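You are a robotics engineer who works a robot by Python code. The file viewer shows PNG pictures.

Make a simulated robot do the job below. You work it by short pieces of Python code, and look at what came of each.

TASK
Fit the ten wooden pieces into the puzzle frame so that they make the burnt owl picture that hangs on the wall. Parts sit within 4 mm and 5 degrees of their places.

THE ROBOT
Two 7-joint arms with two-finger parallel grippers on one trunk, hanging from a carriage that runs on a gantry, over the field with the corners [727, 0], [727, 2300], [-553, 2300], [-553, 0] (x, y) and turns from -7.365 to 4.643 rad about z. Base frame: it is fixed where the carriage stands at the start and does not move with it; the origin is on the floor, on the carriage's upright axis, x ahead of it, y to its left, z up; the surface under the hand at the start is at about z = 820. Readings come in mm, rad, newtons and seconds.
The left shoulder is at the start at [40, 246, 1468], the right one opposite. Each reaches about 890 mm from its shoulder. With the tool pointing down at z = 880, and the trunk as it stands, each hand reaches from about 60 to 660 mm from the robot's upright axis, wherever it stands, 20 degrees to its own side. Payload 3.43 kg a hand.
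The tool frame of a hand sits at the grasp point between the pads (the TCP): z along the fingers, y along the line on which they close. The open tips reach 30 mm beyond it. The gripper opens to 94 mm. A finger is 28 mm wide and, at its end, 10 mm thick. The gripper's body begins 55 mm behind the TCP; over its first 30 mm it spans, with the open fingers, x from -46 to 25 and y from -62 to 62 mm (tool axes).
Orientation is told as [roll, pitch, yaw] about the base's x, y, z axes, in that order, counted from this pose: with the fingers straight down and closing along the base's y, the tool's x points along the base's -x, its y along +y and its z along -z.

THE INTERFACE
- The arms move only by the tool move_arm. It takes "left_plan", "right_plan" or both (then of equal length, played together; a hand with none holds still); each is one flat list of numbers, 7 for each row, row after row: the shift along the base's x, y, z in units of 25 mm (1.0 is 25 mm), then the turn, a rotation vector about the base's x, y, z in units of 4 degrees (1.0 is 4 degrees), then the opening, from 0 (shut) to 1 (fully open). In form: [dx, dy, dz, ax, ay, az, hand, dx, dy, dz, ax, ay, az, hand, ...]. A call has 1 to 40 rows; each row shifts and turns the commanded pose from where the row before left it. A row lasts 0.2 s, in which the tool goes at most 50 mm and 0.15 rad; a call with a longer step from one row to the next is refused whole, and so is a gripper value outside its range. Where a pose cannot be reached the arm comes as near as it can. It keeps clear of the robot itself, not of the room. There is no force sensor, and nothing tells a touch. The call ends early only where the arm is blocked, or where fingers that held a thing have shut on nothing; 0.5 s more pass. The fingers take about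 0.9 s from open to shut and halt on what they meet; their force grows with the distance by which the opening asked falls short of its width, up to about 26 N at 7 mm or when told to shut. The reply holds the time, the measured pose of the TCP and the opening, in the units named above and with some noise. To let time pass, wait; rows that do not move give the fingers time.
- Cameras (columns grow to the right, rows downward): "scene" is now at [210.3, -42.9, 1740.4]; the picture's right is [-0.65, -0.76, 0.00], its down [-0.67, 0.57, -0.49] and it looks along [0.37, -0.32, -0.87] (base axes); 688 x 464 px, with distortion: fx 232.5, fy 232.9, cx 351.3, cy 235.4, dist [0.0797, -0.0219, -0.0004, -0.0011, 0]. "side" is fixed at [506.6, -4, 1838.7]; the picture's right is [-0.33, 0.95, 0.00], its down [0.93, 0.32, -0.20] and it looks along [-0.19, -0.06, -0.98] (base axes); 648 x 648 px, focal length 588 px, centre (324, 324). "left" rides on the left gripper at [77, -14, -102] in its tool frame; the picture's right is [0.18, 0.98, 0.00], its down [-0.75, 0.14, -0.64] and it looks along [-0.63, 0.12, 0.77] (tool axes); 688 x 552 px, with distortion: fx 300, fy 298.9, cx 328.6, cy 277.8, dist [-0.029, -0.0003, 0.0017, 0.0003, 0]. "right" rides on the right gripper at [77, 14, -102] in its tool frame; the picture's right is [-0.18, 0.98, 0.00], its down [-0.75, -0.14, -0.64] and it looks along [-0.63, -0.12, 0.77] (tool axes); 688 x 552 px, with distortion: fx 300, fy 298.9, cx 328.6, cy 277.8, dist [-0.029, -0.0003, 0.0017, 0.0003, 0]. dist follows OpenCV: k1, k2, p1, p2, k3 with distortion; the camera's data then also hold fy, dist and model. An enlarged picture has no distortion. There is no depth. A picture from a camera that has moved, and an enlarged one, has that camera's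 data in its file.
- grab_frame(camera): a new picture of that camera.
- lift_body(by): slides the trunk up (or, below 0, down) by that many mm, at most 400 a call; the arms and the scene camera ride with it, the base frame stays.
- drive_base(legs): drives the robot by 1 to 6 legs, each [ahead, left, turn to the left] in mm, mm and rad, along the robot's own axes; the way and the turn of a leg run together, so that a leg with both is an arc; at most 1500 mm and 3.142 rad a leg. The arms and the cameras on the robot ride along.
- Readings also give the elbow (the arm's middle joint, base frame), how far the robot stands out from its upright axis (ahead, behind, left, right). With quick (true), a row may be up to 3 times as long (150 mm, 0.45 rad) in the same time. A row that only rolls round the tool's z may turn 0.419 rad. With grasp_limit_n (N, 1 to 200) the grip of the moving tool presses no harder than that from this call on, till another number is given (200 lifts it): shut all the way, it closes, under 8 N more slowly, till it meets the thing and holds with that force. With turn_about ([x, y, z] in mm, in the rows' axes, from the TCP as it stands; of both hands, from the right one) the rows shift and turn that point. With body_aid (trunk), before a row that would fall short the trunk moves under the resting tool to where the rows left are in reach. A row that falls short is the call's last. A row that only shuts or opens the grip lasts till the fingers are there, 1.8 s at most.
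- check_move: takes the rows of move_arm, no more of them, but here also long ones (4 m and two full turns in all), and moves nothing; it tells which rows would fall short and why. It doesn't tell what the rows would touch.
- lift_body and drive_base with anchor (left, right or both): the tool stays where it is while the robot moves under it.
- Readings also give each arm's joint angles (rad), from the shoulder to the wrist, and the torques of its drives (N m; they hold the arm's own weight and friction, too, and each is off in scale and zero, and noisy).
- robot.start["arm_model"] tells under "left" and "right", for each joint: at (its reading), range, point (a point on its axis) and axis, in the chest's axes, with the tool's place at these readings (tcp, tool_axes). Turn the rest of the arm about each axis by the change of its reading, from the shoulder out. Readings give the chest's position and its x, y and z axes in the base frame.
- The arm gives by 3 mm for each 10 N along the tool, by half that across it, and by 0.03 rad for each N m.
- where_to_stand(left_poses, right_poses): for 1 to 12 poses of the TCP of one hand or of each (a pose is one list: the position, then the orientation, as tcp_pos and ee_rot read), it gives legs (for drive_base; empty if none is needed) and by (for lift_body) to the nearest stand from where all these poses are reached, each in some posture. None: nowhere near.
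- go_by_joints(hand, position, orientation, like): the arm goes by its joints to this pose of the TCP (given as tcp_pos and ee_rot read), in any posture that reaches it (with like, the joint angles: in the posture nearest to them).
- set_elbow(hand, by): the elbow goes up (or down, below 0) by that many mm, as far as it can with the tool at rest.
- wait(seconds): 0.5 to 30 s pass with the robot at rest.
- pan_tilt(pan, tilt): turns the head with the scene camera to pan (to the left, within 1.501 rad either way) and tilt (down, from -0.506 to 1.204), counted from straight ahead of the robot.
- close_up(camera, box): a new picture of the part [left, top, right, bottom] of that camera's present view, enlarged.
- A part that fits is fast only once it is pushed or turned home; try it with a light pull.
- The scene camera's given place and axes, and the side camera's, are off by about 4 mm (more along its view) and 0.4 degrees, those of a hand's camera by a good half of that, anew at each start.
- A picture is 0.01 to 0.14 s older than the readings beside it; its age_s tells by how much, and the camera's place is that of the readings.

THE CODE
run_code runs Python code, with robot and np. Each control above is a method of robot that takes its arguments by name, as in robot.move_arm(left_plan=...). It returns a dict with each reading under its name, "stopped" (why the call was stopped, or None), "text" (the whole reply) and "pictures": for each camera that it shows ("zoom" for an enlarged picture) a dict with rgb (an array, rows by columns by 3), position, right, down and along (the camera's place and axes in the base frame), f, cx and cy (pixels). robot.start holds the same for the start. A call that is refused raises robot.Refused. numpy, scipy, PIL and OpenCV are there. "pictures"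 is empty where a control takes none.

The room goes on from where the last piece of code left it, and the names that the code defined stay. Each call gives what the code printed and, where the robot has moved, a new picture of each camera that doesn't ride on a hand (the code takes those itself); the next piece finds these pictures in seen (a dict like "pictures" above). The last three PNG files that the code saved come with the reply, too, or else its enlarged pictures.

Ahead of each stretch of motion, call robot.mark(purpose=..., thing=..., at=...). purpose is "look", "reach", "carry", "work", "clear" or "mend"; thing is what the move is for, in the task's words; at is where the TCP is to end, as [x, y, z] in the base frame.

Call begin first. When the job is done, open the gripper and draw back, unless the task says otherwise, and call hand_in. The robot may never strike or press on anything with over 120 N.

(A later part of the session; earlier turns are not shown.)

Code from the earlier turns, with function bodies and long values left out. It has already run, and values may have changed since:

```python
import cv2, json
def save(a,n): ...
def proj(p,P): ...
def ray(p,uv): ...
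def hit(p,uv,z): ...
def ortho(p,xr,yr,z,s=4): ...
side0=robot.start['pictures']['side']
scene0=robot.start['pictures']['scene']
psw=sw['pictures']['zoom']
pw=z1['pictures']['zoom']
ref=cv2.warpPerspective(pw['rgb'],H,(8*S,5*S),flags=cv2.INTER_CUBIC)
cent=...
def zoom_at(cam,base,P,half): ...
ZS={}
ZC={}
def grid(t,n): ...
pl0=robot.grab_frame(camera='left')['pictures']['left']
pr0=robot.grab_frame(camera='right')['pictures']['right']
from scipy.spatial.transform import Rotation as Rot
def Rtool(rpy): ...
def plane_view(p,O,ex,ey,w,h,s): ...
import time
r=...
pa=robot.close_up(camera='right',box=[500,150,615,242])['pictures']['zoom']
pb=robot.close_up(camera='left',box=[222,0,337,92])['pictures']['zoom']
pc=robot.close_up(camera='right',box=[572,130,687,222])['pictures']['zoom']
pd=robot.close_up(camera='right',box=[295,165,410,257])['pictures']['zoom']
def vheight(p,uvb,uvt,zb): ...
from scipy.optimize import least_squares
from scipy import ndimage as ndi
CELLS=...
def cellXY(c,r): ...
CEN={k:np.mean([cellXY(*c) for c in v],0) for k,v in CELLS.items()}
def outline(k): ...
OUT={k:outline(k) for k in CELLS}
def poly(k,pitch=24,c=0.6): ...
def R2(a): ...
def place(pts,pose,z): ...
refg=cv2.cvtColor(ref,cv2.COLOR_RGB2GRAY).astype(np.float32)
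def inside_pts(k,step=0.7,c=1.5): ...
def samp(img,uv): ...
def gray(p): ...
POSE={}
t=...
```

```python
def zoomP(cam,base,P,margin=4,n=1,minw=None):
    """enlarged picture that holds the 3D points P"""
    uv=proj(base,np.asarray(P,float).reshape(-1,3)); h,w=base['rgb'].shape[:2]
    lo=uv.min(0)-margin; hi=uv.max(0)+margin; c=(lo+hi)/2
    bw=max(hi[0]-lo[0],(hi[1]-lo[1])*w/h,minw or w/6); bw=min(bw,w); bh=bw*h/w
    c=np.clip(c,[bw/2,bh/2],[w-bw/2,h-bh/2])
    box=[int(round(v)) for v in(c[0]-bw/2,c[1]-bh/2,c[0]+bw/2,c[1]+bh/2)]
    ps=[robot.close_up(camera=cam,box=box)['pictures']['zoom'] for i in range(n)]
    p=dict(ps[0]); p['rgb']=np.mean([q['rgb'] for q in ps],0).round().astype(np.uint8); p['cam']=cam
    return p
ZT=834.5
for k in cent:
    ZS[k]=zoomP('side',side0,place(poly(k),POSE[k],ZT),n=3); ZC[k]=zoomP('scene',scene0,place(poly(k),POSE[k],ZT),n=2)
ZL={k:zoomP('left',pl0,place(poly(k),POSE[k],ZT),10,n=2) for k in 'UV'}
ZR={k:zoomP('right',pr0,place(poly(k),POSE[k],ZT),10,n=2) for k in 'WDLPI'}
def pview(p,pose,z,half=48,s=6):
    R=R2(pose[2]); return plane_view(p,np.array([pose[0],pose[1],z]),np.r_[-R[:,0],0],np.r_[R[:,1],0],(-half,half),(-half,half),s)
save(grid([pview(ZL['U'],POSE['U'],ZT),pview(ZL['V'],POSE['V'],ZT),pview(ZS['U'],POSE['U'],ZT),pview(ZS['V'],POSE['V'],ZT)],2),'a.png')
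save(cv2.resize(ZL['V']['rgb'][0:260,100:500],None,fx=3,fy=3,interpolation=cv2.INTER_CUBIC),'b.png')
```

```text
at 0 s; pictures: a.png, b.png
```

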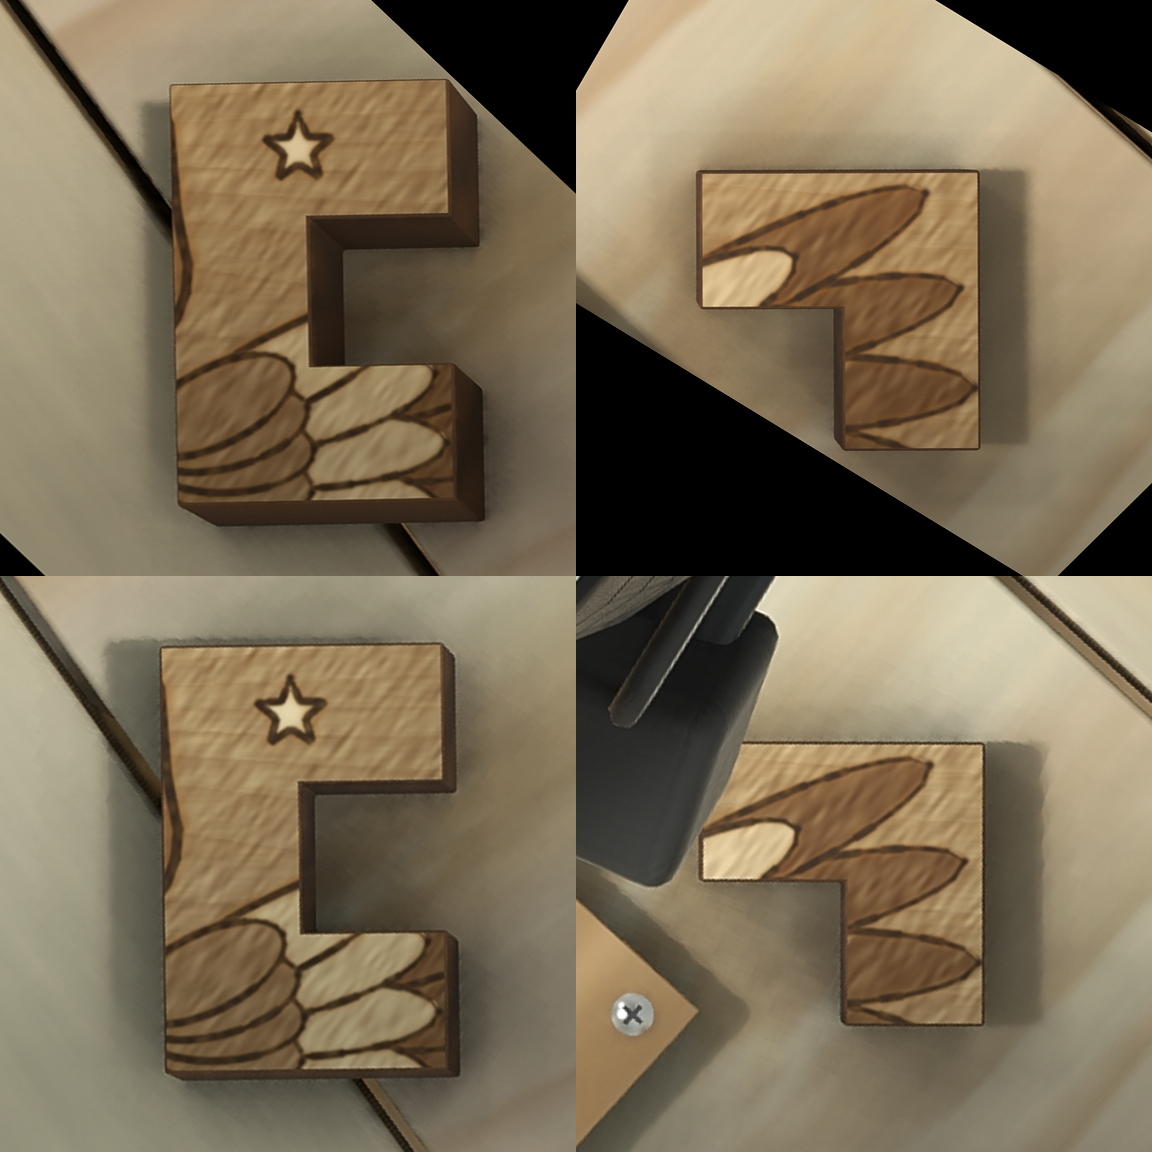

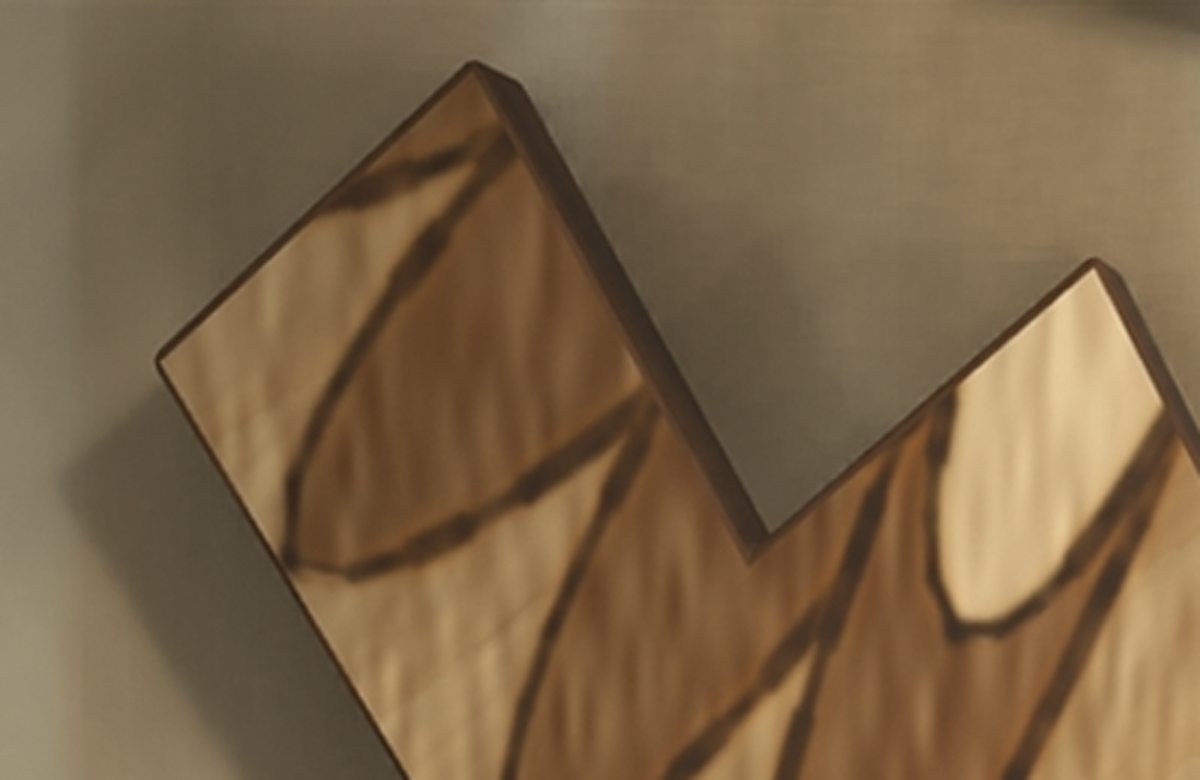

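```python
def edge_obs(p,A,B,nrm,rng,sign=-1,step=1.0,trim=2.0,sig=0.8,img=None,minstr=1.0,log=True):
    """along 3D segment A-B search (along 3D direction nrm, +-rng mm) the strongest step; sign -1: darker outward, +1 brighter, 0 any"""
    if img is None: img=gray(p)
    Ln=np.linalg.norm(B-A); ts=np.arange(trim,Ln-trim+1e-6,step)/Ln
    ds=np.arange(-rng,rng+1e-6,0.04); P=A+ts[:,None]*(B-A); dirv=(B-A)/Ln
    prof=0
    for o in(-.33,0,.33): prof=prof+samp(img,proj(p,P[:,None]+o*step*dirv+ds[None,:,None]*nrm))/3
    if log: prof=np.log(prof+10)*100
    ppm=np.linalg.norm(proj(p,P[0]+nrm)-proj(p,P[0]))
    g=ndi.gaussian_filter1d(prof,max(sig/ppm/0.04,1),axis=1,order=1,mode='nearest')/0.04/ppm
    g=np.abs(g) if sign==0 else g*sign
    j=g.argmax(1); st=g.max(1); uv=proj(p,P+ds[j][:,None]*nrm); h,w=img.shape[:2]
    ok=(j>1)&(j<len(ds)-2)&(st>minstr)&(uv[:,0]>2)&(uv[:,0]<w-3)&(uv[:,1]>2)&(uv[:,1]<h-3)
    return ts[ok],ds[j][ok],uv[ok],st[ok]
def fit_top(p,k,pose,z,pitch=24.,c=0.8,free=True,rngs=(2.5,1.0,0.5)):
    x=np.r_[pose,pitch,c]; img=gray(p)
    for rng in rngs:
        V=place(poly(k,x[3],x[4]),x[:3],z); obs=[]
        for i in range(len(V)):
            A,B=V[i],V[(i+1)%len(V)]; d=(B-A)/np.linalg.norm(B-A); n=np.array([d[1],-d[0],0])
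            ts,ds,uv,st=edge_obs(p,A,B,n,rng,-1,img=img,minstr=4)
            if len(ts): obs.append((i,hit(p,uv,z)))
        def res(y):
            yy=y if free else np.r_[y,pitch,c]
            V=place(poly(k,yy[3],yy[4]),yy[:3],z); r=[]
            for i,Q in obs:
                A,B=V[i],V[(i+1)%len(V)]; d=(B-A)/np.linalg.norm(B-A); r.append((Q-A)@np.array([d[1],-d[0],0]))
            return np.concatenate(r)
        s=least_squares(res,x if free else x[:3],loss='cauchy',f_scale=rng/6); x=s.x if free else np.r_[s.x,pitch,c]
    return x,np.median(np.abs(s.fun)),len(s.fun)
for k in cent:
    x,e,n=fit_top(ZS[k],k,POSE[k],ZT); POSE[k]=x[:3]; print('side',k,x[:2].round(2),np.degrees(x[2]).round(2),x[3:].round(3),round(e,3),n)
for nm,Z,off in(('scene',ZC,(0,3.5,0)),('left',ZL,(0,0,0)),('right',ZR,(0,0,0))):
    for k in Z:
        if (nm,k)==('scene','W'): continue
        x,e,n=fit_top(Z[k],k,POSE[k]+off,ZT); print(nm,k,(x[:2]-POSE[k][:2]).round(2),np.degrees(x[2]-POSE[k][2]).round(2),x[3:].round(3),round(e,3),n)
```

```text
side W [ 170.83 -308.04] -68.7 [23.459  0.268] 0.043 166
side L [ 294.76 -244.01] -6.23 [23.994  0.732] 0.036 198
side D [192.14 -66.82] 42.58 [23.717  0.611] 0.022 124
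side F [ 290.59 -108.92] 97.01 [23.945  0.701] 0.033 218
side P [ 407.24 -294.76] 28.86 [23.927  0.674] 0.052 201
side I [ 412.78 -197.11] 109.86 [24.018  0.758] 0.035 168
side O [ 428.1  -109.22] -76.6 [479.606 456.362] 0.035 160
side T [ 506.84 -328.13] 65.12 [23.951  0.668] 0.034 197
side U [ 574.66 -204.21] -35.3 [23.97  0.72] 0.027 236
side V [535.75 -48.28] 131.79 [23.92   0.688] 0.029 149
scene L [0.52 4.25] -0.32 [23.832  0.467] 0.035 185
scene D [1.63 3.87] -0.26 [23.585  0.52 ] 0.037 120
scene F [1.16 3.66] -0.19 [23.793  0.504] 0.035 240
scene P [-0.02  3.92] -0.32 [24.038  0.862] 0.053 206
scene I [0.48 3.41] -0.41 [23.952  0.646] 0.021 165
scene O [0.98 3.07] -0.29 [4665.709 4642.375] 0.024 154
scene T [-0.23  3.53] -0.11 [23.849  0.441] 0.042 192
scene U [0.51 2.73] -0.32 [23.945  0.6  ] 0.048 224
scene V [1.34 2.55] -0.25 [23.844  0.505] 0.067 157
left U [-0.15  2.11] 0.47 [23.706  0.787] 0.022 232
left V [-0.66 -0.  ] 0.38 [23.653  0.693] 0.015 160
right W [2.78 0.72] -0.34 [24.062  0.759] 0.021 104
right D [-181.98 -162.99] -0.23 [-466.185 -244.438] 0.003 79
right L [27.23 23.34] 0.14 [ 23.432 -26.252] 0.146 39
right P [-0.43 -0.48] -0.19 [22.501 -0.992] 0.02 65
right I [-0.34 -1.42] 1.0 [27.328  5.717] 0.035 94
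at 0 s; pictures: none, as the robot has not moved
```

```python
def tri(obs):
    A=np.zeros((3,3)); b=np.zeros(3)
    for p,uv in obs:
        d=ray(p,uv)[0]; d/=np.linalg.norm(d); M=np.eye(3)-np.outer(d,d); A+=M; b+=M@p['position']
    X=np.linalg.solve(A,b); return X
for a,b in(((85,563),(205,66)),((304,73),(503,359)),((396,193),(437,430)),((217,607),(188,181))):
    print('wall picture',tri([(pw,a),(psw,b)]).round(1))
print('table edge',hit(pw,[[254,647],[503,62]],820).round(1))
# gripper body overlay
def tool_pts(hand,st,Q): return np.array(st[hand+'_tcp_pos'])+np.asarray(Q,float)@Rtool(st[hand+'_ee_rot']).T
def draw(img,p,P,col=(255,0,0),closed=True):
    uv=proj(p,P); cv2.polylines(img,[np.round(uv*16).astype(np.int32)],closed,col,1,cv2.LINE_AA,4)
pg=robot.close_up(camera='side',box=[150,70,300,220])['pictures']['zoom']; im=pg['rgb'].copy()
for z,c in((-55,(255,0,0)),(-100,(0,255,0))): draw(im,pg,tool_pts('right',robot.start,[[-25,-62,z],[25,-62,z],[25,62,z],[-25,62,z]]),c)
for s in(-1,1): draw(im,pg,tool_pts('right',robot.start,[[-14,47*s,30],[14,47*s,30],[14,57*s,30],[-14,57*s,30]]),(0,255,255))
pg2=robot.close_up(camera='scene',box=[370,265,490,346])['pictures']['zoom']; im2=pg2['rgb'].copy()
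for z,c in((-55,(255,0,0)),(-100,(0,255,0))): draw(im2,pg2,tool_pts('right',robot.start,[[-25,-62,z],[25,-62,z],[25,62,z],[-25,62,z]]),c)
save(cv2.resize(im,None,fx=1.5,fy=1.5),'a.png'); save(cv2.resize(im2,None,fx=1.5,fy=1.5),'b.png')
FRs=zoomP('side',side0,[[270,-45,832],[500,-45,832],[270,110,832],[500,110,832]],n=3)
FRc=zoomP('scene',scene0,[[270,-45,832],[500,-45,832],[270,115,832],[500,115,832]],n=3)
save(np.vstack([ortho(FRs,(260,510),(-55,120),832,4),ortho(FRc,(260,510),(-55,120),832,4)]),'c.png')
```

```text
wall picture [ 512.9 -396.3 1048.3]
wall picture [ 252.9 -398.2 1036.7]
wall picture [ 257.3 -394.4  889.8]
wall picture [ 512.7 -395.2  891.3]
table edge [[ 527.9 -396.4  820. ]
 [ 135.8 -394.2  820. ]]
at 0 s; pictures: a.png, b.png, c.png
```

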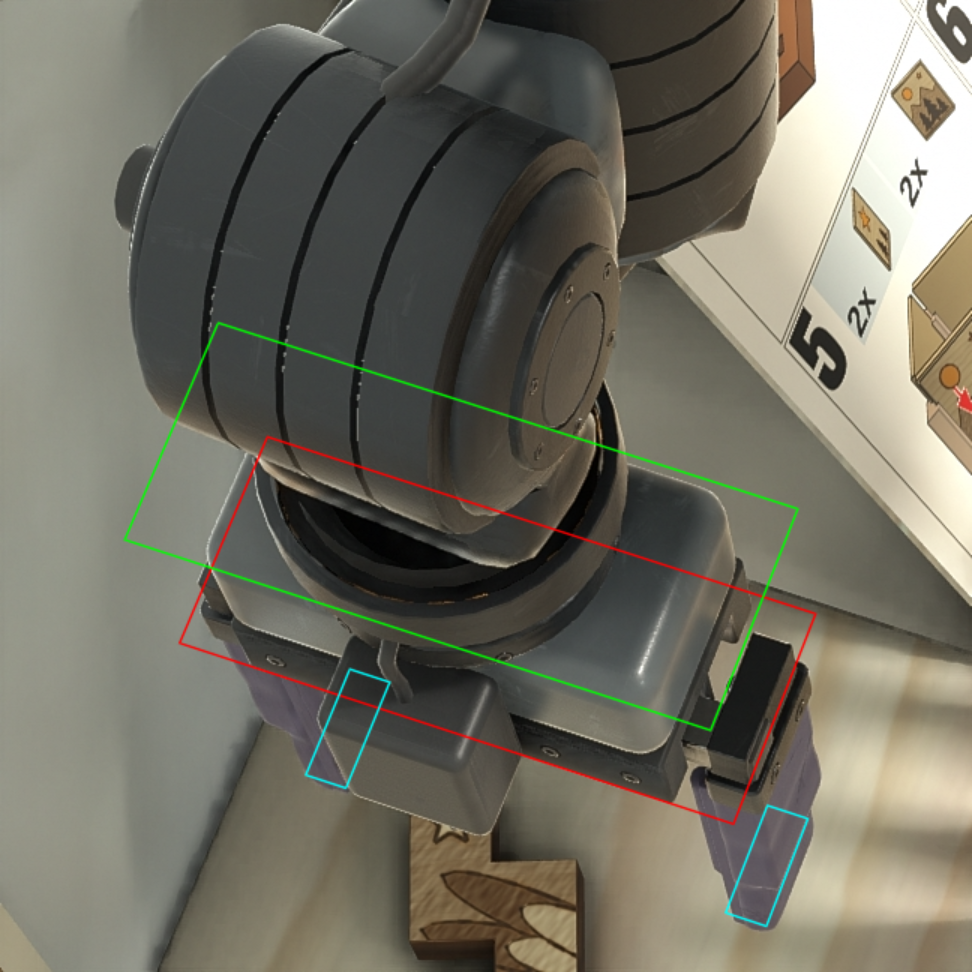

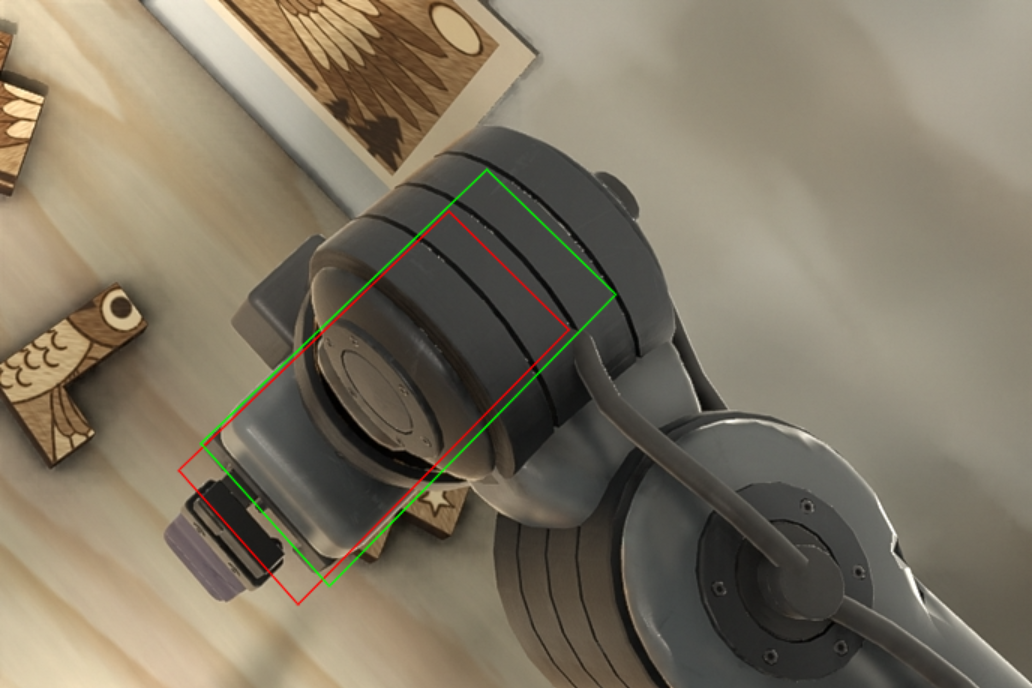

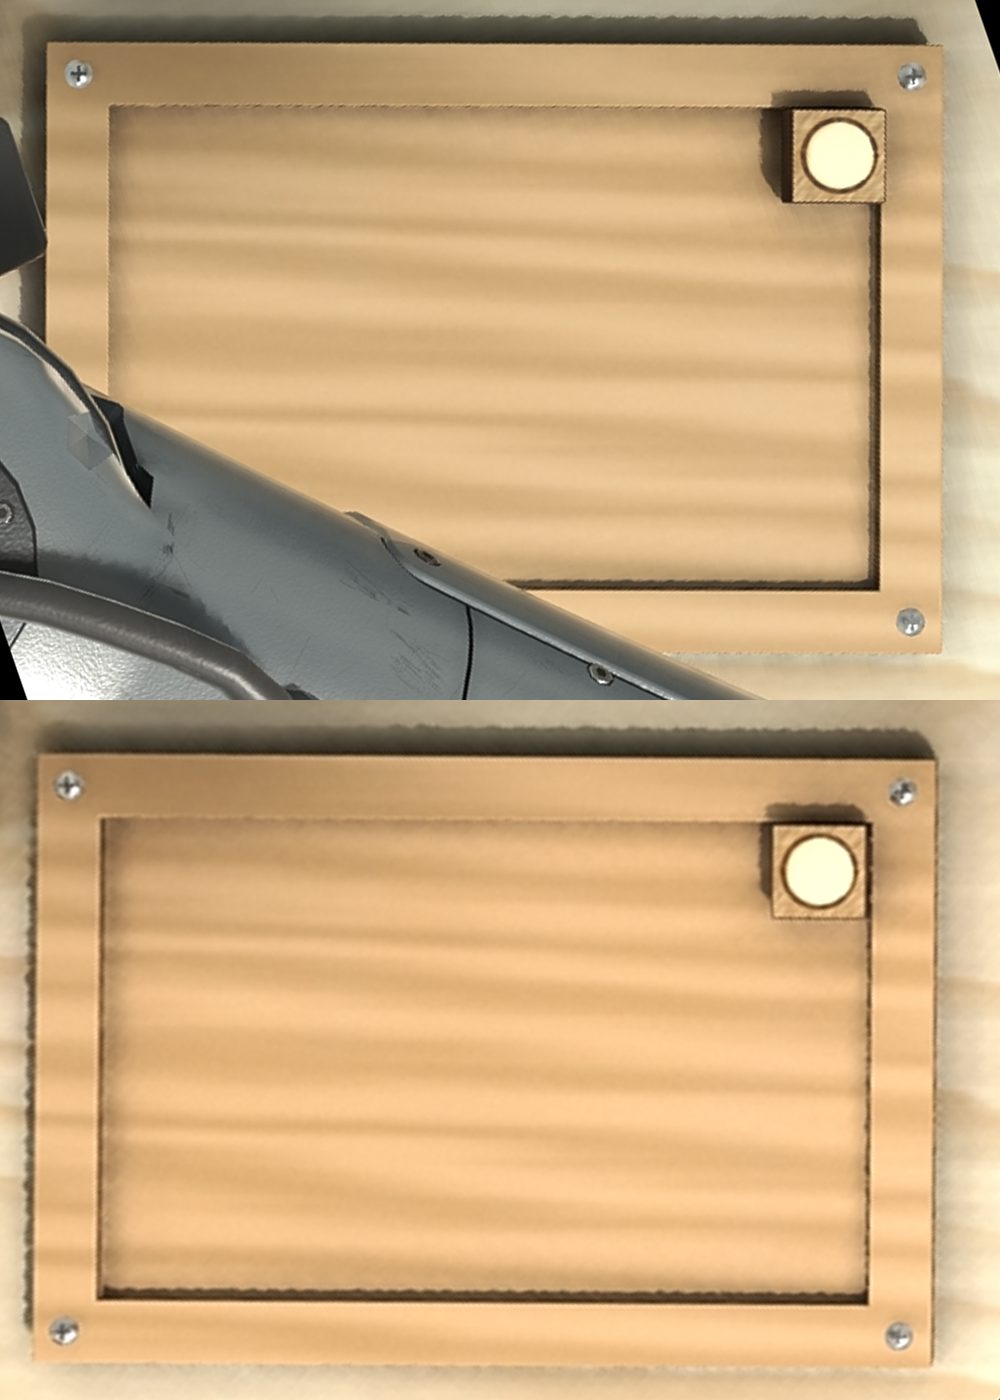

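```python
o1=robot.close_up(camera='side',box=[220,20,440,240])['pictures']['zoom']
o2=robot.close_up(camera='scene',box=[360,330,530,445])['pictures']['zoom']
save(o1['rgb'],'a.png'); save(o2['rgb'],'b.png')
```

```text
at 0 s; pictures: a.png, b.png
```

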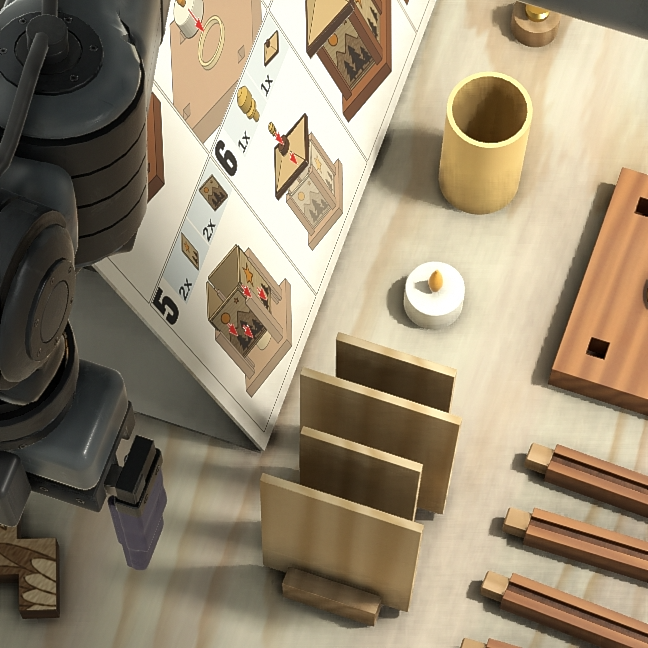

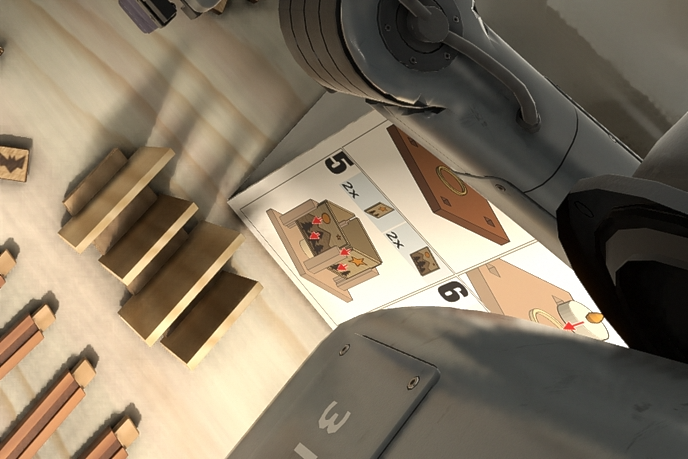

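```python
for n,a,b in(('panel',(262,477),(170,148)),('panel',(421,531),(76,247)),('panel4',(338,335),(262,287)),('board low',(262,449),(229,201)),('five',(165,305),(341,163)),('six',(226,157),(452,292))):
    print(n,tri([(o1,a),(o2,b)]).round(1))
FR=np.array([386.3,31.8,np.radians(-0.15)])
def target(k): return np.r_[FR[:2]+R2(FR[2])@(CEN[k]*24),FR[2]]
# grip: (col,row) of the TCP in cell-centre units, yaw at the place
GR={'T':((2,4.0),-90),'P':((0.0,3),0),'W':((0.5,0.8),90),'D':((2.2,0),0),'F':((4.2,0),0),'V':((6.5,1.2),-90),'U':((5.7,1),0),'O':((6.5,3.7),90),'I':((4,4),0),'L':((4,2),0)}
def griploc(k): return (cellXY(*GR[k][0])-CEN[k])*24
def tcp_for(k,pose,z): return np.r_[pose[:2]+R2(pose[2])@griploc(k),z], pose[2]+np.radians(GR[k][1])
for k in GR:
    g,ya=tcp_for(k,POSE[k],856); t,yb=tcp_for(k,target(k),864)
    r=robot.where_to_stand(right_poses=[[*g,0,0,ya],[*t,0,0,yb]])
    print(k,g.round(),np.degrees(ya).round(),t.round(),np.degrees(yb).round(),r['text'])
```

```text
panel [ 123.2 -160.3  953.1]
panel [123.3 -68.3 950. ]
panel4 [  24.4 -149.3  944.5]
board low [  53.3 -187.4  832.6]
five [  34.5 -250.2  935.9]
six [ -61.7 -246.2  942.4]
T [ 488. -313.  856.] -25.0 [422.  80. 864.] -90.0 legs: [[75.0, 0.0, 0.0]]
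by: -100.0
P [ 418. -294.  856.] 29.0 [470.  56. 864.] -0.0 legs: [[75.0, 0.0, 0.0]]
by: -100.0
W [ 166. -310.  856.] 21.0 [458.   3. 864.] 90.0 legs: [[75.0, 75.0, 0.0]]
by: 0.0
D [180. -78. 856.] 43.0 [417. -16. 864.] -0.0 legs: []
by: -100.0
F [ 313. -135.  856.] 97.0 [369. -16. 864.] -0.0 legs: []
by: -100.0
V [535. -43. 856.] 42.0 [314.  13. 864.] -90.0 legs: [[75.0, 0.0, 0.0]]
by: -100.0
U [ 569. -200.  856.] -35.0 [333.   8. 864.] -0.0 legs: [[75.0, 0.0, 0.0]]
by: -100.0
O [ 433. -108.  856.] 13.0 [314.  73. 864.] 90.0 legs: []
by: -100.0
I [ 413. -197.  856.] 110.0 [374.  80. 864.] -0.0 legs: []
by: -100.0
L [ 300. -251.  856.] -6.0 [374.  32. 864.] -0.0 legs: []
by: -100.0
at 0 s; pictures: scene, side
```

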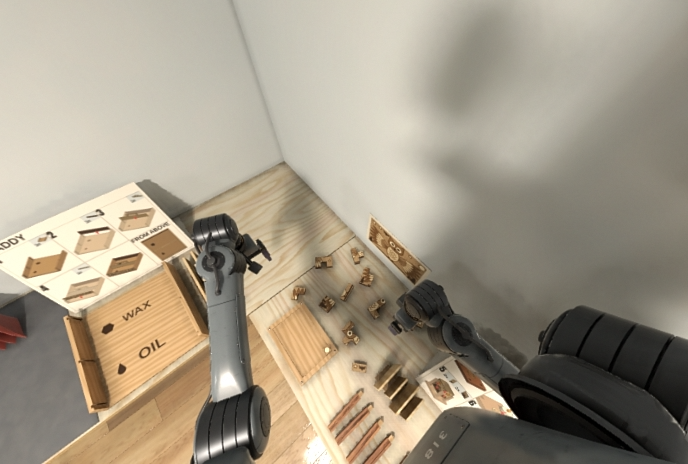

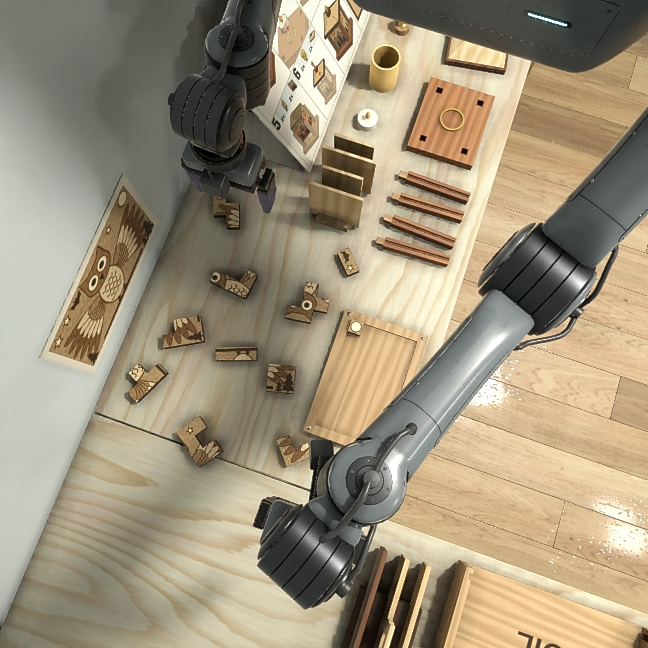

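```python
FING=[]
def finger_pics(st):
    base=robot.grab_frame(camera='left')['pictures']['left']; o=st['left_opening']; out=[]
    for s in(-1,1):
        out.append(zoomP('left',base,tool_pts('left',st,[[-14,s*o/2,30],[14,s*o/2,30],[14,s*(o/2+10),30],[14,s*o/2,5]]),n=3))
    FING.append((st,out)); return out
f=finger_pics(robot.start)
GR={'D':((1.5,0),-90),'W':((0.5,1.25),-90),'P':((0.5,3.35),-90),'T':((2.25,3),-180),'F':((4.22,0),-180),'V':((6.5,1.25),-90),'U':((5.6,1),0),'O':((6.5,3.5),-90),'I':((4.35,4),-180),'L':((4,1.7),-90)}
B=np.array([150,230,-80.]); HB=-np.pi/2
def toRob(P,yaw): return np.r_[R2(-HB)@(P[:2]-B[:2]),P[2]-B[2]],yaw-HB
cur=(np.array(robot.start['left_tcp_pos']),0.)
for k in GR:
    g,ya=tcp_for(k,POSE[k],856); t,yb=tcp_for(k,target(k),864)
    W=[toRob(g+[0,0,60],ya),toRob(g,ya),toRob(g+[0,0,50],ya),toRob(t+[0,0,50],yb),toRob(t,yb)]
    rows=[];c=cur
    for w in W: rows+= [*((w[0]-c[0])/25),0,0,np.degrees(w[1]-c[1])/4,.6]; c=w
    r=robot.check_move(left_plan=[float(v) for v in rows])
    print(k,g.round(),np.degrees(ya).round(),t.round(),np.degrees(yb).round(),r['text'])
save(np.hstack([np.clip((q['rgb']/255.)**0.6*255,0,255).astype(np.uint8) for q in f]),'a.png')
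```

```text
D [192. -67. 856.] -47.0 [434. -16. 864.] -90.0 every row is in reach
W [ 176. -306.  856.] -159.0 [458.  14. 864.] -90.0 left hand would fall short: row 4, 5 (row 4: the arm would meet the robot's body; short by 318.0 mm and 0.89 rad; another posture of the arm reaches the last pose; with body_aid the robot looks for a place from which the rows are in reach)
P [ 403. -293.  856.] -61.0 [458.  64. 864.] -90.0 left hand would fall short: row 4 (row 4: the arm would meet the robot's body; short by 54.0 mm and 0.087 rad; another posture of the arm reaches the last pose; with body_aid the robot looks for a place from which the rows are in reach)
T [ 507. -328.  856.] -115.0 [416.  56. 864.] -180.0 left hand would fall short: row 4, 5 (row 4: the arm would meet the robot's body; short by 351.0 mm and 1.012 rad; another posture of the arm reaches the last pose; with body_aid the robot looks for a place from which the rows are in reach)
F [ 313. -136.  856.] -83.0 [369. -16. 864.] -180.0 left hand would fall short: row 4, 5 (row 4: the arm would meet the robot's body; short by 110.0 mm and 1.414 rad; another posture of the arm reaches the last pose; with body_aid the robot looks for a place from which the rows are in reach)
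V [535. -44. 856.] 42.0 [314.  14. 864.] -90.0 every row is in reach
U [ 571. -201.  856.] -35.0 [336.   8. 864.] -0.0 every row is in reach
O [ 428. -109.  856.] -167.0 [314.  68. 864.] -90.0 left hand would fall short: row 1, 2, 3, 4, 5 (row 1: the arm would meet the robot's body; short by 311.0 mm and 1.082 rad; another posture of the arm reaches the last pose; with body_aid the robot looks for a place from which the rows are in reach)
I [ 416. -205.  856.] -70.0 [366.  80. 864.] -180.0 left hand would fall short: row 4, 5 (row 4: the arm would meet the robot's body; short by 245.0 mm and 1.623 rad; another posture of the arm reaches the last pose; with body_aid the robot looks for a place from which the rows are in reach)
L [ 299. -258.  856.] -96.0 [374.  25. 864.] -90.0 every row is in reach
at 0 s; pictures: scene, side, a.png
```

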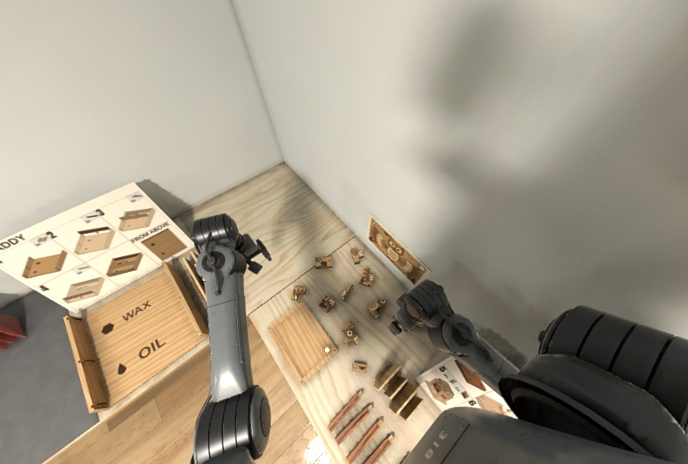

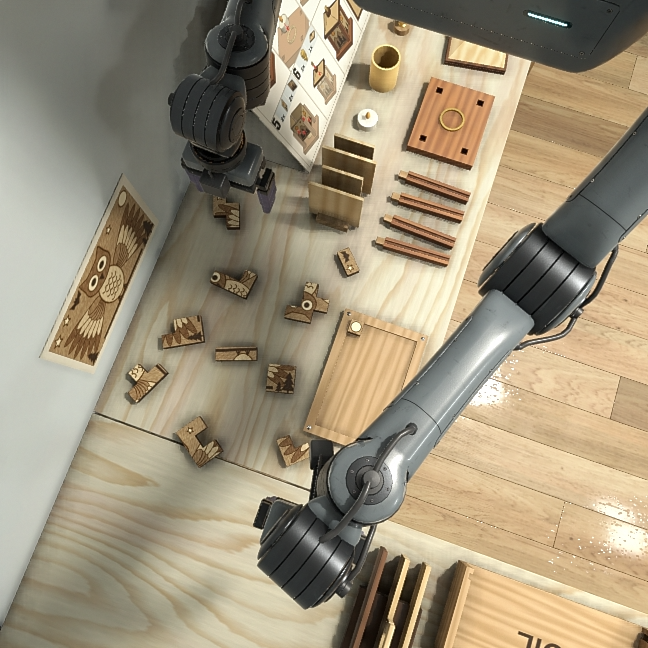

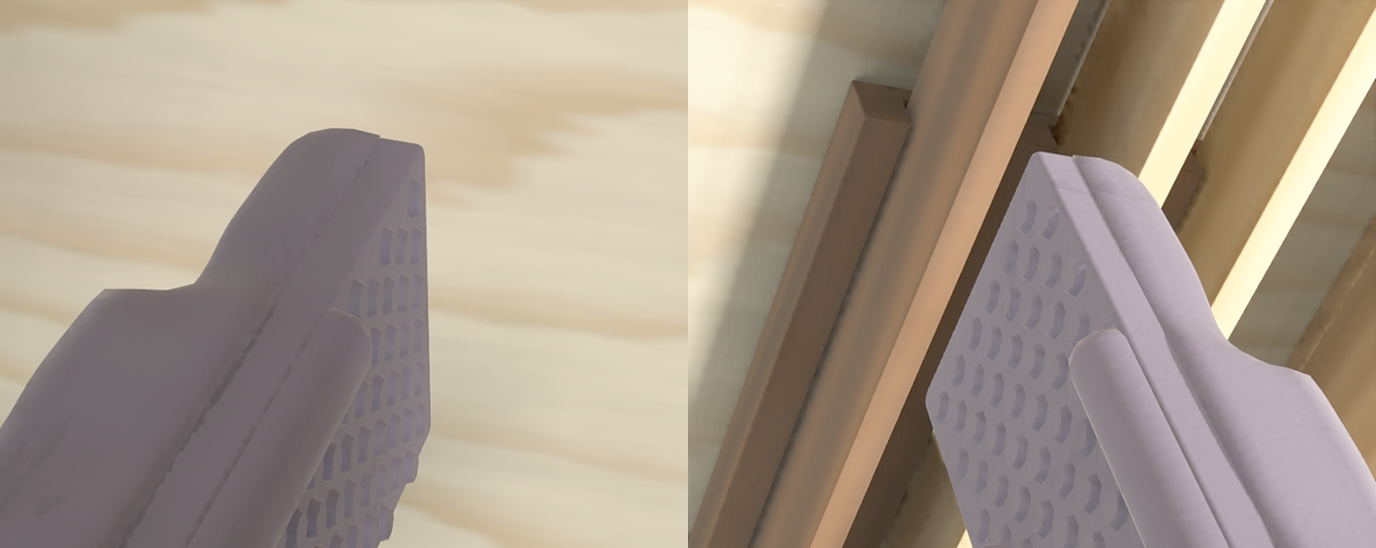

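```python
AM=robot.start['arm_model']
def fk(q,hand='left'):
    m=AM[hand]; R=np.eye(3); t=np.zeros(3); pts=[]
    for i in range(7):
        p=np.array(m['point'][i]); a=np.array(m['axis'][i]); pts.append(R@p+t)
        Ri=Rot.from_rotvec(a/np.linalg.norm(a)*(q[i]-m['at'][i])).as_matrix()
        t=t+R@(p-Ri@p); R=R@Ri
    return R@np.array(m['tcp'])+t, R@np.array(m['tool_axes']).T, np.array(pts)
def ik(P,yaw,q0,ey):
    rg=np.array(AM['left']['range'])
    def res(q):
        p,R,pts=fk(q); return np.r_[p-P,200*Rot.from_matrix(R@Rtool([0,0,yaw]).T).as_rotvec(),0.05*(pts[3,1]-ey)]
    s=least_squares(res,q0,bounds=(rg[:,0],rg[:,1])); return s.x,np.abs(s.fun[:6]).max(),fk(s.x)[2][3]
P0,y0=toRob(np.array([192,-67,1000.]),np.radians(-47.4)); print(P0,y0)
for ey in(280,320,360):
    q,e,el=ik(P0-[0,0,1468],y0,np.array([-.3,.3,-.5,2.2,.2,-1.7,0]),ey); print(q.round(2),round(e,2),el.round())
cur=(np.array(robot.start['right_tcp_pos']),0.)
mir=lambda w:(w[0]*[1,-1,1],-w[1])
for k in GR:
    g,ya=tcp_for(k,POSE[k],856); t,yb=tcp_for(k,target(k),864)
    W=[mir(toRob(*a)) for a in((g+[0,0,60],ya),(g,ya),(g+[0,0,50],ya),(t+[0,0,50],yb),(t,yb))]
    rows=[];c=cur
    for w in W: rows+= [*((w[0]-c[0])/25),0,0,np.degrees(w[1]-c[1])/4,.6]; c=w
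    r=robot.check_move(right_plan=[float(v) for v in rows]); print(k,r['text'][:150])
    for a in((g,ya),(t,yb)):
        w=toRob(*a); q_,e,el=ik(w[0]-[0,0,1468],w[1],q,330); print('   ',q_.round(2),round(e,2),el.round())
```

```text
[ 297.   42. 1080.] 0.7435102613495844
[-0.1   0.1  -0.68  2.18  0.03 -2.01  1.41] 6.1 [  31.  259. -340.]
[-0.08  0.11 -0.7   2.18  0.07 -2.01  1.39] 6.21 [  36.  264. -340.]
[-0.07  0.13 -0.72  2.18  0.11 -2.01  1.38] 6.36 [  40.  269. -340.]
D every row is in reach
    [-0.05  0.17 -0.89  1.8   0.73 -1.67  0.92] 0.13 [  43.  278. -339.]
    [-0.38  0.28 -0.34  2.03  1.46 -1.69 -1.04] 0.0 [ -53.  330. -316.]
W right hand would fall short: row 1, 2, 3, 4 (row 1: the arm would meet the robot's body; short by 404.0 mm and 1.187 rad; another posture of the arm r
    [ 0.84 -0.04 -0.85  0.66 -1.19 -0.95  0.58] 0.39 [ 305.  210. -210.]
    [-0.47  0.19 -0.19  2.08  1.47 -1.65 -1.21] 0.29 [ -85.  305. -311.]
P right hand would fall short: row 1, 2, 3, 4 (row 1: the arm would meet the robot's body; short by 323.0 mm and 0.506 rad; another posture of the arm r
    [ 0.53  0.27 -0.24  1.02 -1.39 -1.21  1.96] 0.0 [ 233.  330. -267.]
    [-0.6   0.01 -0.06  2.16  1.47 -1.54 -1.41] 1.56 [-127.  247. -297.]
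T right hand would fall short: row 1, 2, 3, 4 (row 1: the arm would meet the robot's body; short by 374.0 mm and 0.436 rad; another posture of the arm r
    [ 0.52  0.24  0.14  0.92 -0.92 -1.41  0.24] 0.0 [ 229.  330. -270.]
    [-0.6   0.14 -0.29  2.17  1.47 -1.52 -2.72] 0.87 [-125.  284. -295.]
F right hand would fall short: row 1, 2, 4, 5 (row 1: the arm would meet the robot's body; short by 188.0 mm and 0.122 rad; another posture of the arm r
    [ 0.08  0.2  -0.72  1.66  1.47 -1.78 -0.63] 0.16 [  92.  293. -333.]
    [-0.39  0.29 -0.5   2.08  1.13 -1.63 -2.13] 0.0 [ -59.  330. -315.]
V every row is in reach
    [-0.27  0.17  0.04  1.85  1.47 -1.75  0.84] 0.2 [ -18.  306. -330.]
    [-0.53  0.29 -0.46  2.15  0.28 -1.56  0.26] 0.0 [-102.  330. -298.]
U right hand would fall short: row 1, 2, 3, 4 (row 1: the arm would meet the robot's body; short by 288.0 mm and 0.942 rad; another posture of the arm r
    [ 0.23  0.11  0.17  1.34  1.29 -1.64 -0.53] 0.19 [ 147.  287. -320.]
    [-0.51  0.29 -0.49  2.14  0.65 -1.56  1.48] 0.0 [ -95.  330. -301.]
O right hand would fall short: row 1, 2, 3, 4 (row 1: the arm would meet the robot's body; short by 146.0 mm and 1.309 rad; another posture of the arm r
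    [-0.09  0.25 -0.38  1.77  1.47 -1.77 -2.39] 0.06 [  39.  319. -332.]
    [-0.66  0.27 -0.25  2.21 -0.74 -1.49  1.09] 0.0 [-137.  330. -278.]
I right hand would fall short: row 1, 2, 3, 4 (row 1: the arm would meet the robot's body; short by 237.0 mm and 0.349 rad; another posture of the arm r
    [ 0.19  0.1  -0.31  1.43  1.47 -1.72 -0.83] 0.3 [ 133.  270. -327.]
    [-0.64  0.21  0.02  2.2  -1.47 -1.39  0.  ] 0.62 [-132.  318. -285.]
L right hand would fall short: row 1, 2, 3, 4 (row 1: the arm would meet the robot's body; short by 306.0 mm and 0.105 rad; another posture of the arm r
    [ 0.46  0.12 -0.29  1.13 -1.47 -1.34  1.57] 0.67 [ 218.  277. -288.]
    [-0.5   0.29 -0.5   2.14  1.23 -1.56 -0.66] 0.0 [ -94.  330. -301.]
at 0 s; pictures: scene, side
```

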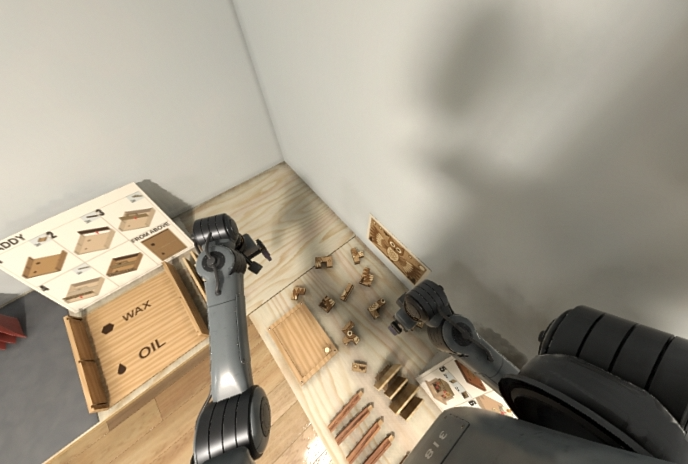

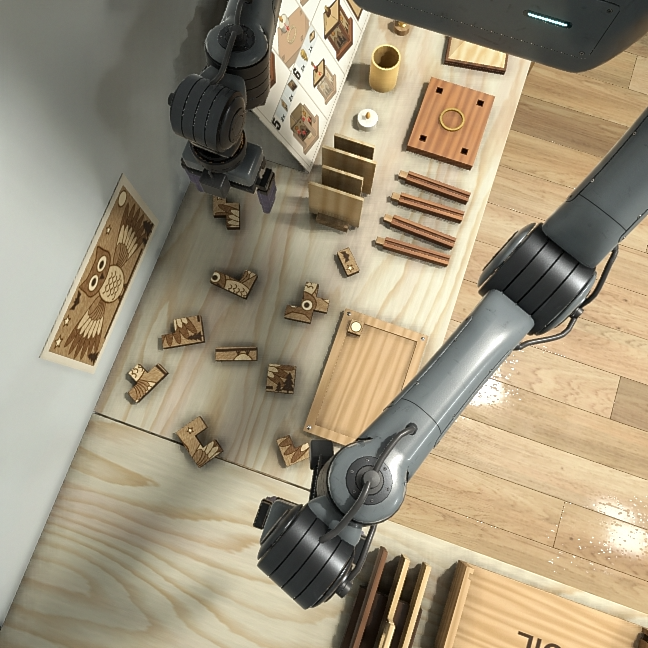

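```python
B=np.array([130,170,0.])
def chk(W,cur,hand='left'):
    rows=[];c=cur
    for w in W: rows+= [*((w[0]-c[0])/25),0,0,np.degrees(w[1]-c[1])/4,.6]; c=w
    return robot.check_move(**{hand+'_plan':[float(v) for v in rows]})['text'][:140]
pre=toRob(np.array([250,-40,950.]),np.radians(-47.4)); print(pre)
curL=(np.array(robot.start['left_tcp_pos']),0.); curR=(np.array(robot.start['right_tcp_pos']),0.)
for k in GR:
    g,ya=tcp_for(k,POSE[k],856); t,yb=tcp_for(k,target(k),864)
    W=[pre]+[toRob(*a) for a in((g+[0,0,60],ya),(g,ya),(g+[0,0,50],ya),(t+[0,0,50],yb),(t,yb))]
    print(k,'L',chk(W,curL)); print('  R',chk([(np.array([201,-250,940.]),0)]+[mir(w) for w in W],curR,'right'))
```

```text
(array([210., 120., 950.]), np.float64(0.7435102613495844))
D L left hand would fall short: row 5 (row 5: the arm would meet the robot's body; short by 15.0 mm and 0.052 rad; another posture of the arm re
  R right hand would fall short: row 6 (row 6: the arm would meet the robot's body; short by 18.0 mm and 0.052 rad; another posture of the arm r
W L left hand would fall short: row 5 (row 5: the arm would meet the robot's body; short by 52.0 mm and 0.157 rad; another posture of the arm re
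  R right hand would fall short: row 6 (row 6: the arm would meet the robot's body; short by 56.0 mm and 0.157 rad; another posture of the arm r
P L left hand would fall short: row 5, 6 (row 5: the arm would meet the robot's body; short by 118.0 mm and 0.157 rad; another posture of the ar
  R right hand would fall short: row 6, 7 (row 6: the arm would meet the robot's body; short by 116.0 mm and 0.157 rad; another posture of the a
T L every row is in reach
  R every row is in reach
F L every row is in reach
  R every row is in reach
V L left hand would fall short: row 3, 4, 5, 6 (row 3: the arm would meet the robot's body; short by 55.0 mm and 0.0 rad; another posture of the
  R right hand would fall short: row 4, 6, 7 (row 4: the arm would meet the robot's body; short by 56.0 mm and 0.0 rad; another posture of the a
U L every row is in reach
  R every row is in reach
O L every row is in reach
  R every row is in reach
I L every row is in reach
  R every row is in reach
L L every row is in reach
  R every row is in reach
at 0 s; pictures: scene, side
```

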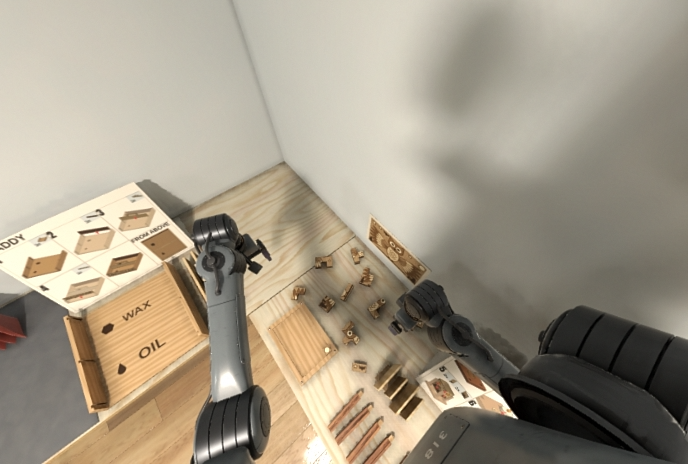

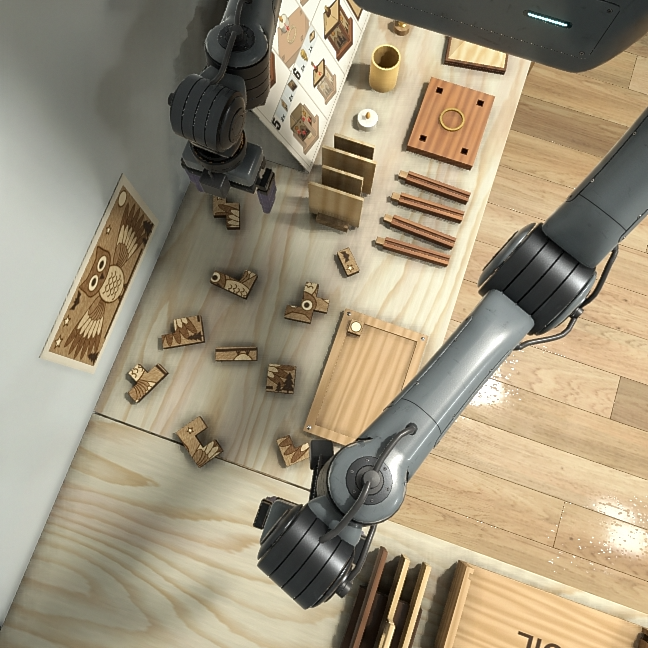

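```python
t0=time.time()
def test_stand(b,h):
    global B,HB
    B=np.array(b,float); HB=np.radians(h); pre=toRob(np.array([250,-40,950.]),np.radians(-47.4)); out=[]
    for grp in('DWP','TFV','UOIL'):
        W=[pre]; names=['pre']
        for k in grp:
            g,ya=tcp_for(k,POSE[k],854); t,yb=tcp_for(k,target(k),862)
            W+=[toRob(*a) for a in((g+[0,0,45],ya),(g,ya),(g+[0,0,50],ya),(t+[0,0,45],yb))]; names+=[k+'a',k+'g',k+'l',k+'t']
        tx=chk(W,curL)
        if 'every' not in tx:
            import re
            m=re.search(r'row (\d+)',tx); out.append(names[int(m.group(1))-1]+':'+tx[tx.find('(')+8:tx.find('(')+60])
    return out
for b,h in(((200,200,0),-90),((230,200,0),-90),((260,200,0),-90),((230,170,0),-90),((230,230,-40),-90),((230,150,0),-80),((260,170,0),-90)):
    try: print(b,h,test_stand(b,h),round(time.time()-t0))
    except Exception as e: print(b,h,e)
```

```text
(200, 200, 0) -90 ["Vg: the arm would meet the robot's body; short by 44.0 "] 2
(230, 200, 0) -90 ["Vg: the arm would meet the robot's body; short by 38.0 "] 5
(260, 200, 0) -90 ["Wa:the arm would meet the robot's body; short by 6.0 mm", "Vg: the arm would meet the robot's body; short by 29.0 "] 7
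(230, 170, 0) -90 [] 9
(230, 230, -40) -90 [] 10
(230, 150, 0) -80 ["Wa:the arm would meet the robot's body; short by 76.0 m", "Vg: the arm would meet the robot's body; short by 10.0 "] 13
(260, 170, 0) -90 ["Wg:the arm would meet the robot's body; short by 17.0 m", "Vg: the arm would meet the robot's body; short by 46.0 "] 15
at 0 s; pictures: scene, side
```

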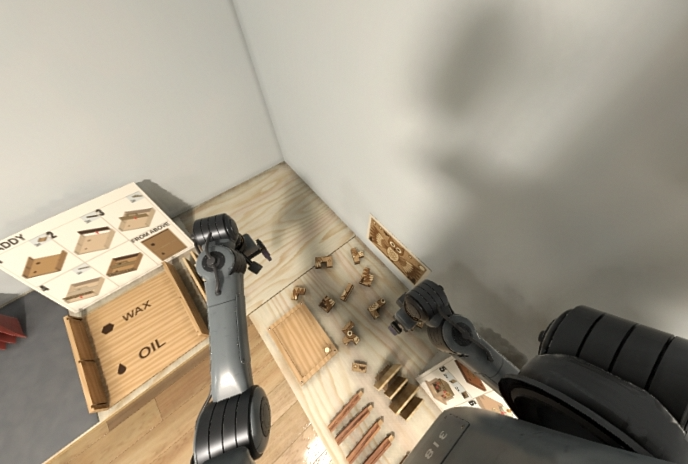

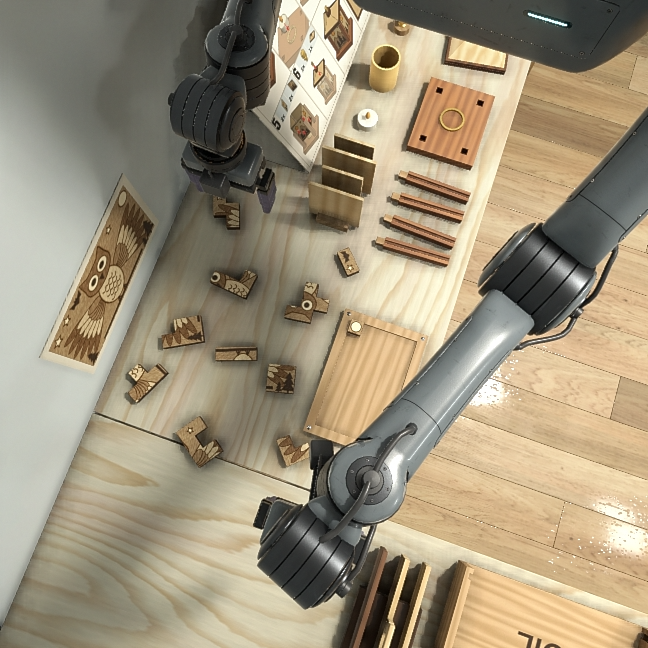

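```python
for b,h in(((228,175,0),-90),((220,170,0),-90),((235,180,0),-90),((228,165,0),-91),((228,175,0),-93)):
    print(b,h,test_stand(b,h))
def legs_path(legs):
    p=np.zeros(2);h=0;out=[]
    for a,l,t in legs:
        for i in range(200): p=p+R2(h+t/400)@np.array([a,l])/200; h+=t/200; out.append((*p,h))
    return np.array(out)
def leg_to(p0,h0,p1,h1):
    t=h1-h0; M=np.eye(2) if abs(t)<1e-6 else np.array([[np.sin(t),-(1-np.cos(t))],[1-np.cos(t),np.sin(t)]])/t
    return [*np.linalg.solve(M,R2(-h0)@(np.array(p1,float)-p0)),t]
BD=np.array([[x,-187-63*s,833+103*s] for x in np.arange(-250,54,3) for s in np.arange(0,2.6,.03)])
RH=np.array([[201+a,-250+b,z] for a in(-14,14) for b in(-57,57) for z in(1011,1050)]+[[201+a,-250+b,1096] for a in(-25,25) for b in(-62,62)]+[[105,-255,1120],[105,-215,1120]])
for legs in([leg_to(np.zeros(2),0,(228,172),-np.pi/2)],):
    pa_=legs_path(legs); d=[]
    for x,y,h in pa_[::5]:
        Q=np.c_[RH[:,:2]@R2(h).T+[x,y],RH[:,2]]; d.append(np.linalg.norm(Q[:,None]-BD[None],axis=2).min())
    print(np.round(legs,2),pa_[-1].round(2),np.round(d))
```

```text
(228, 175, 0) -90 ["Va: the arm would meet the robot's body; short by 17.0 "]
(220, 170, 0) -90 ["Va: the arm would meet the robot's body; short by 30.0 "]
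(235, 180, 0) -90 []
(228, 165, 0) -91 []
(228, 175, 0) -93 []
[[ 43.98 314.16  -1.57]] [228.   172.    -1.57] [105. 104. 104.  94.  85.  77.  67.  57.  47.  38.  30.  24.  23.  27.
  23.  25.  30.  35.  40.  46.  52.  59.  66.  73.  80.  87.  95. 103.
 111. 119. 127. 136. 145. 153. 162. 171. 180. 190. 199. 208.]
at 0 s; pictures: scene, side
```

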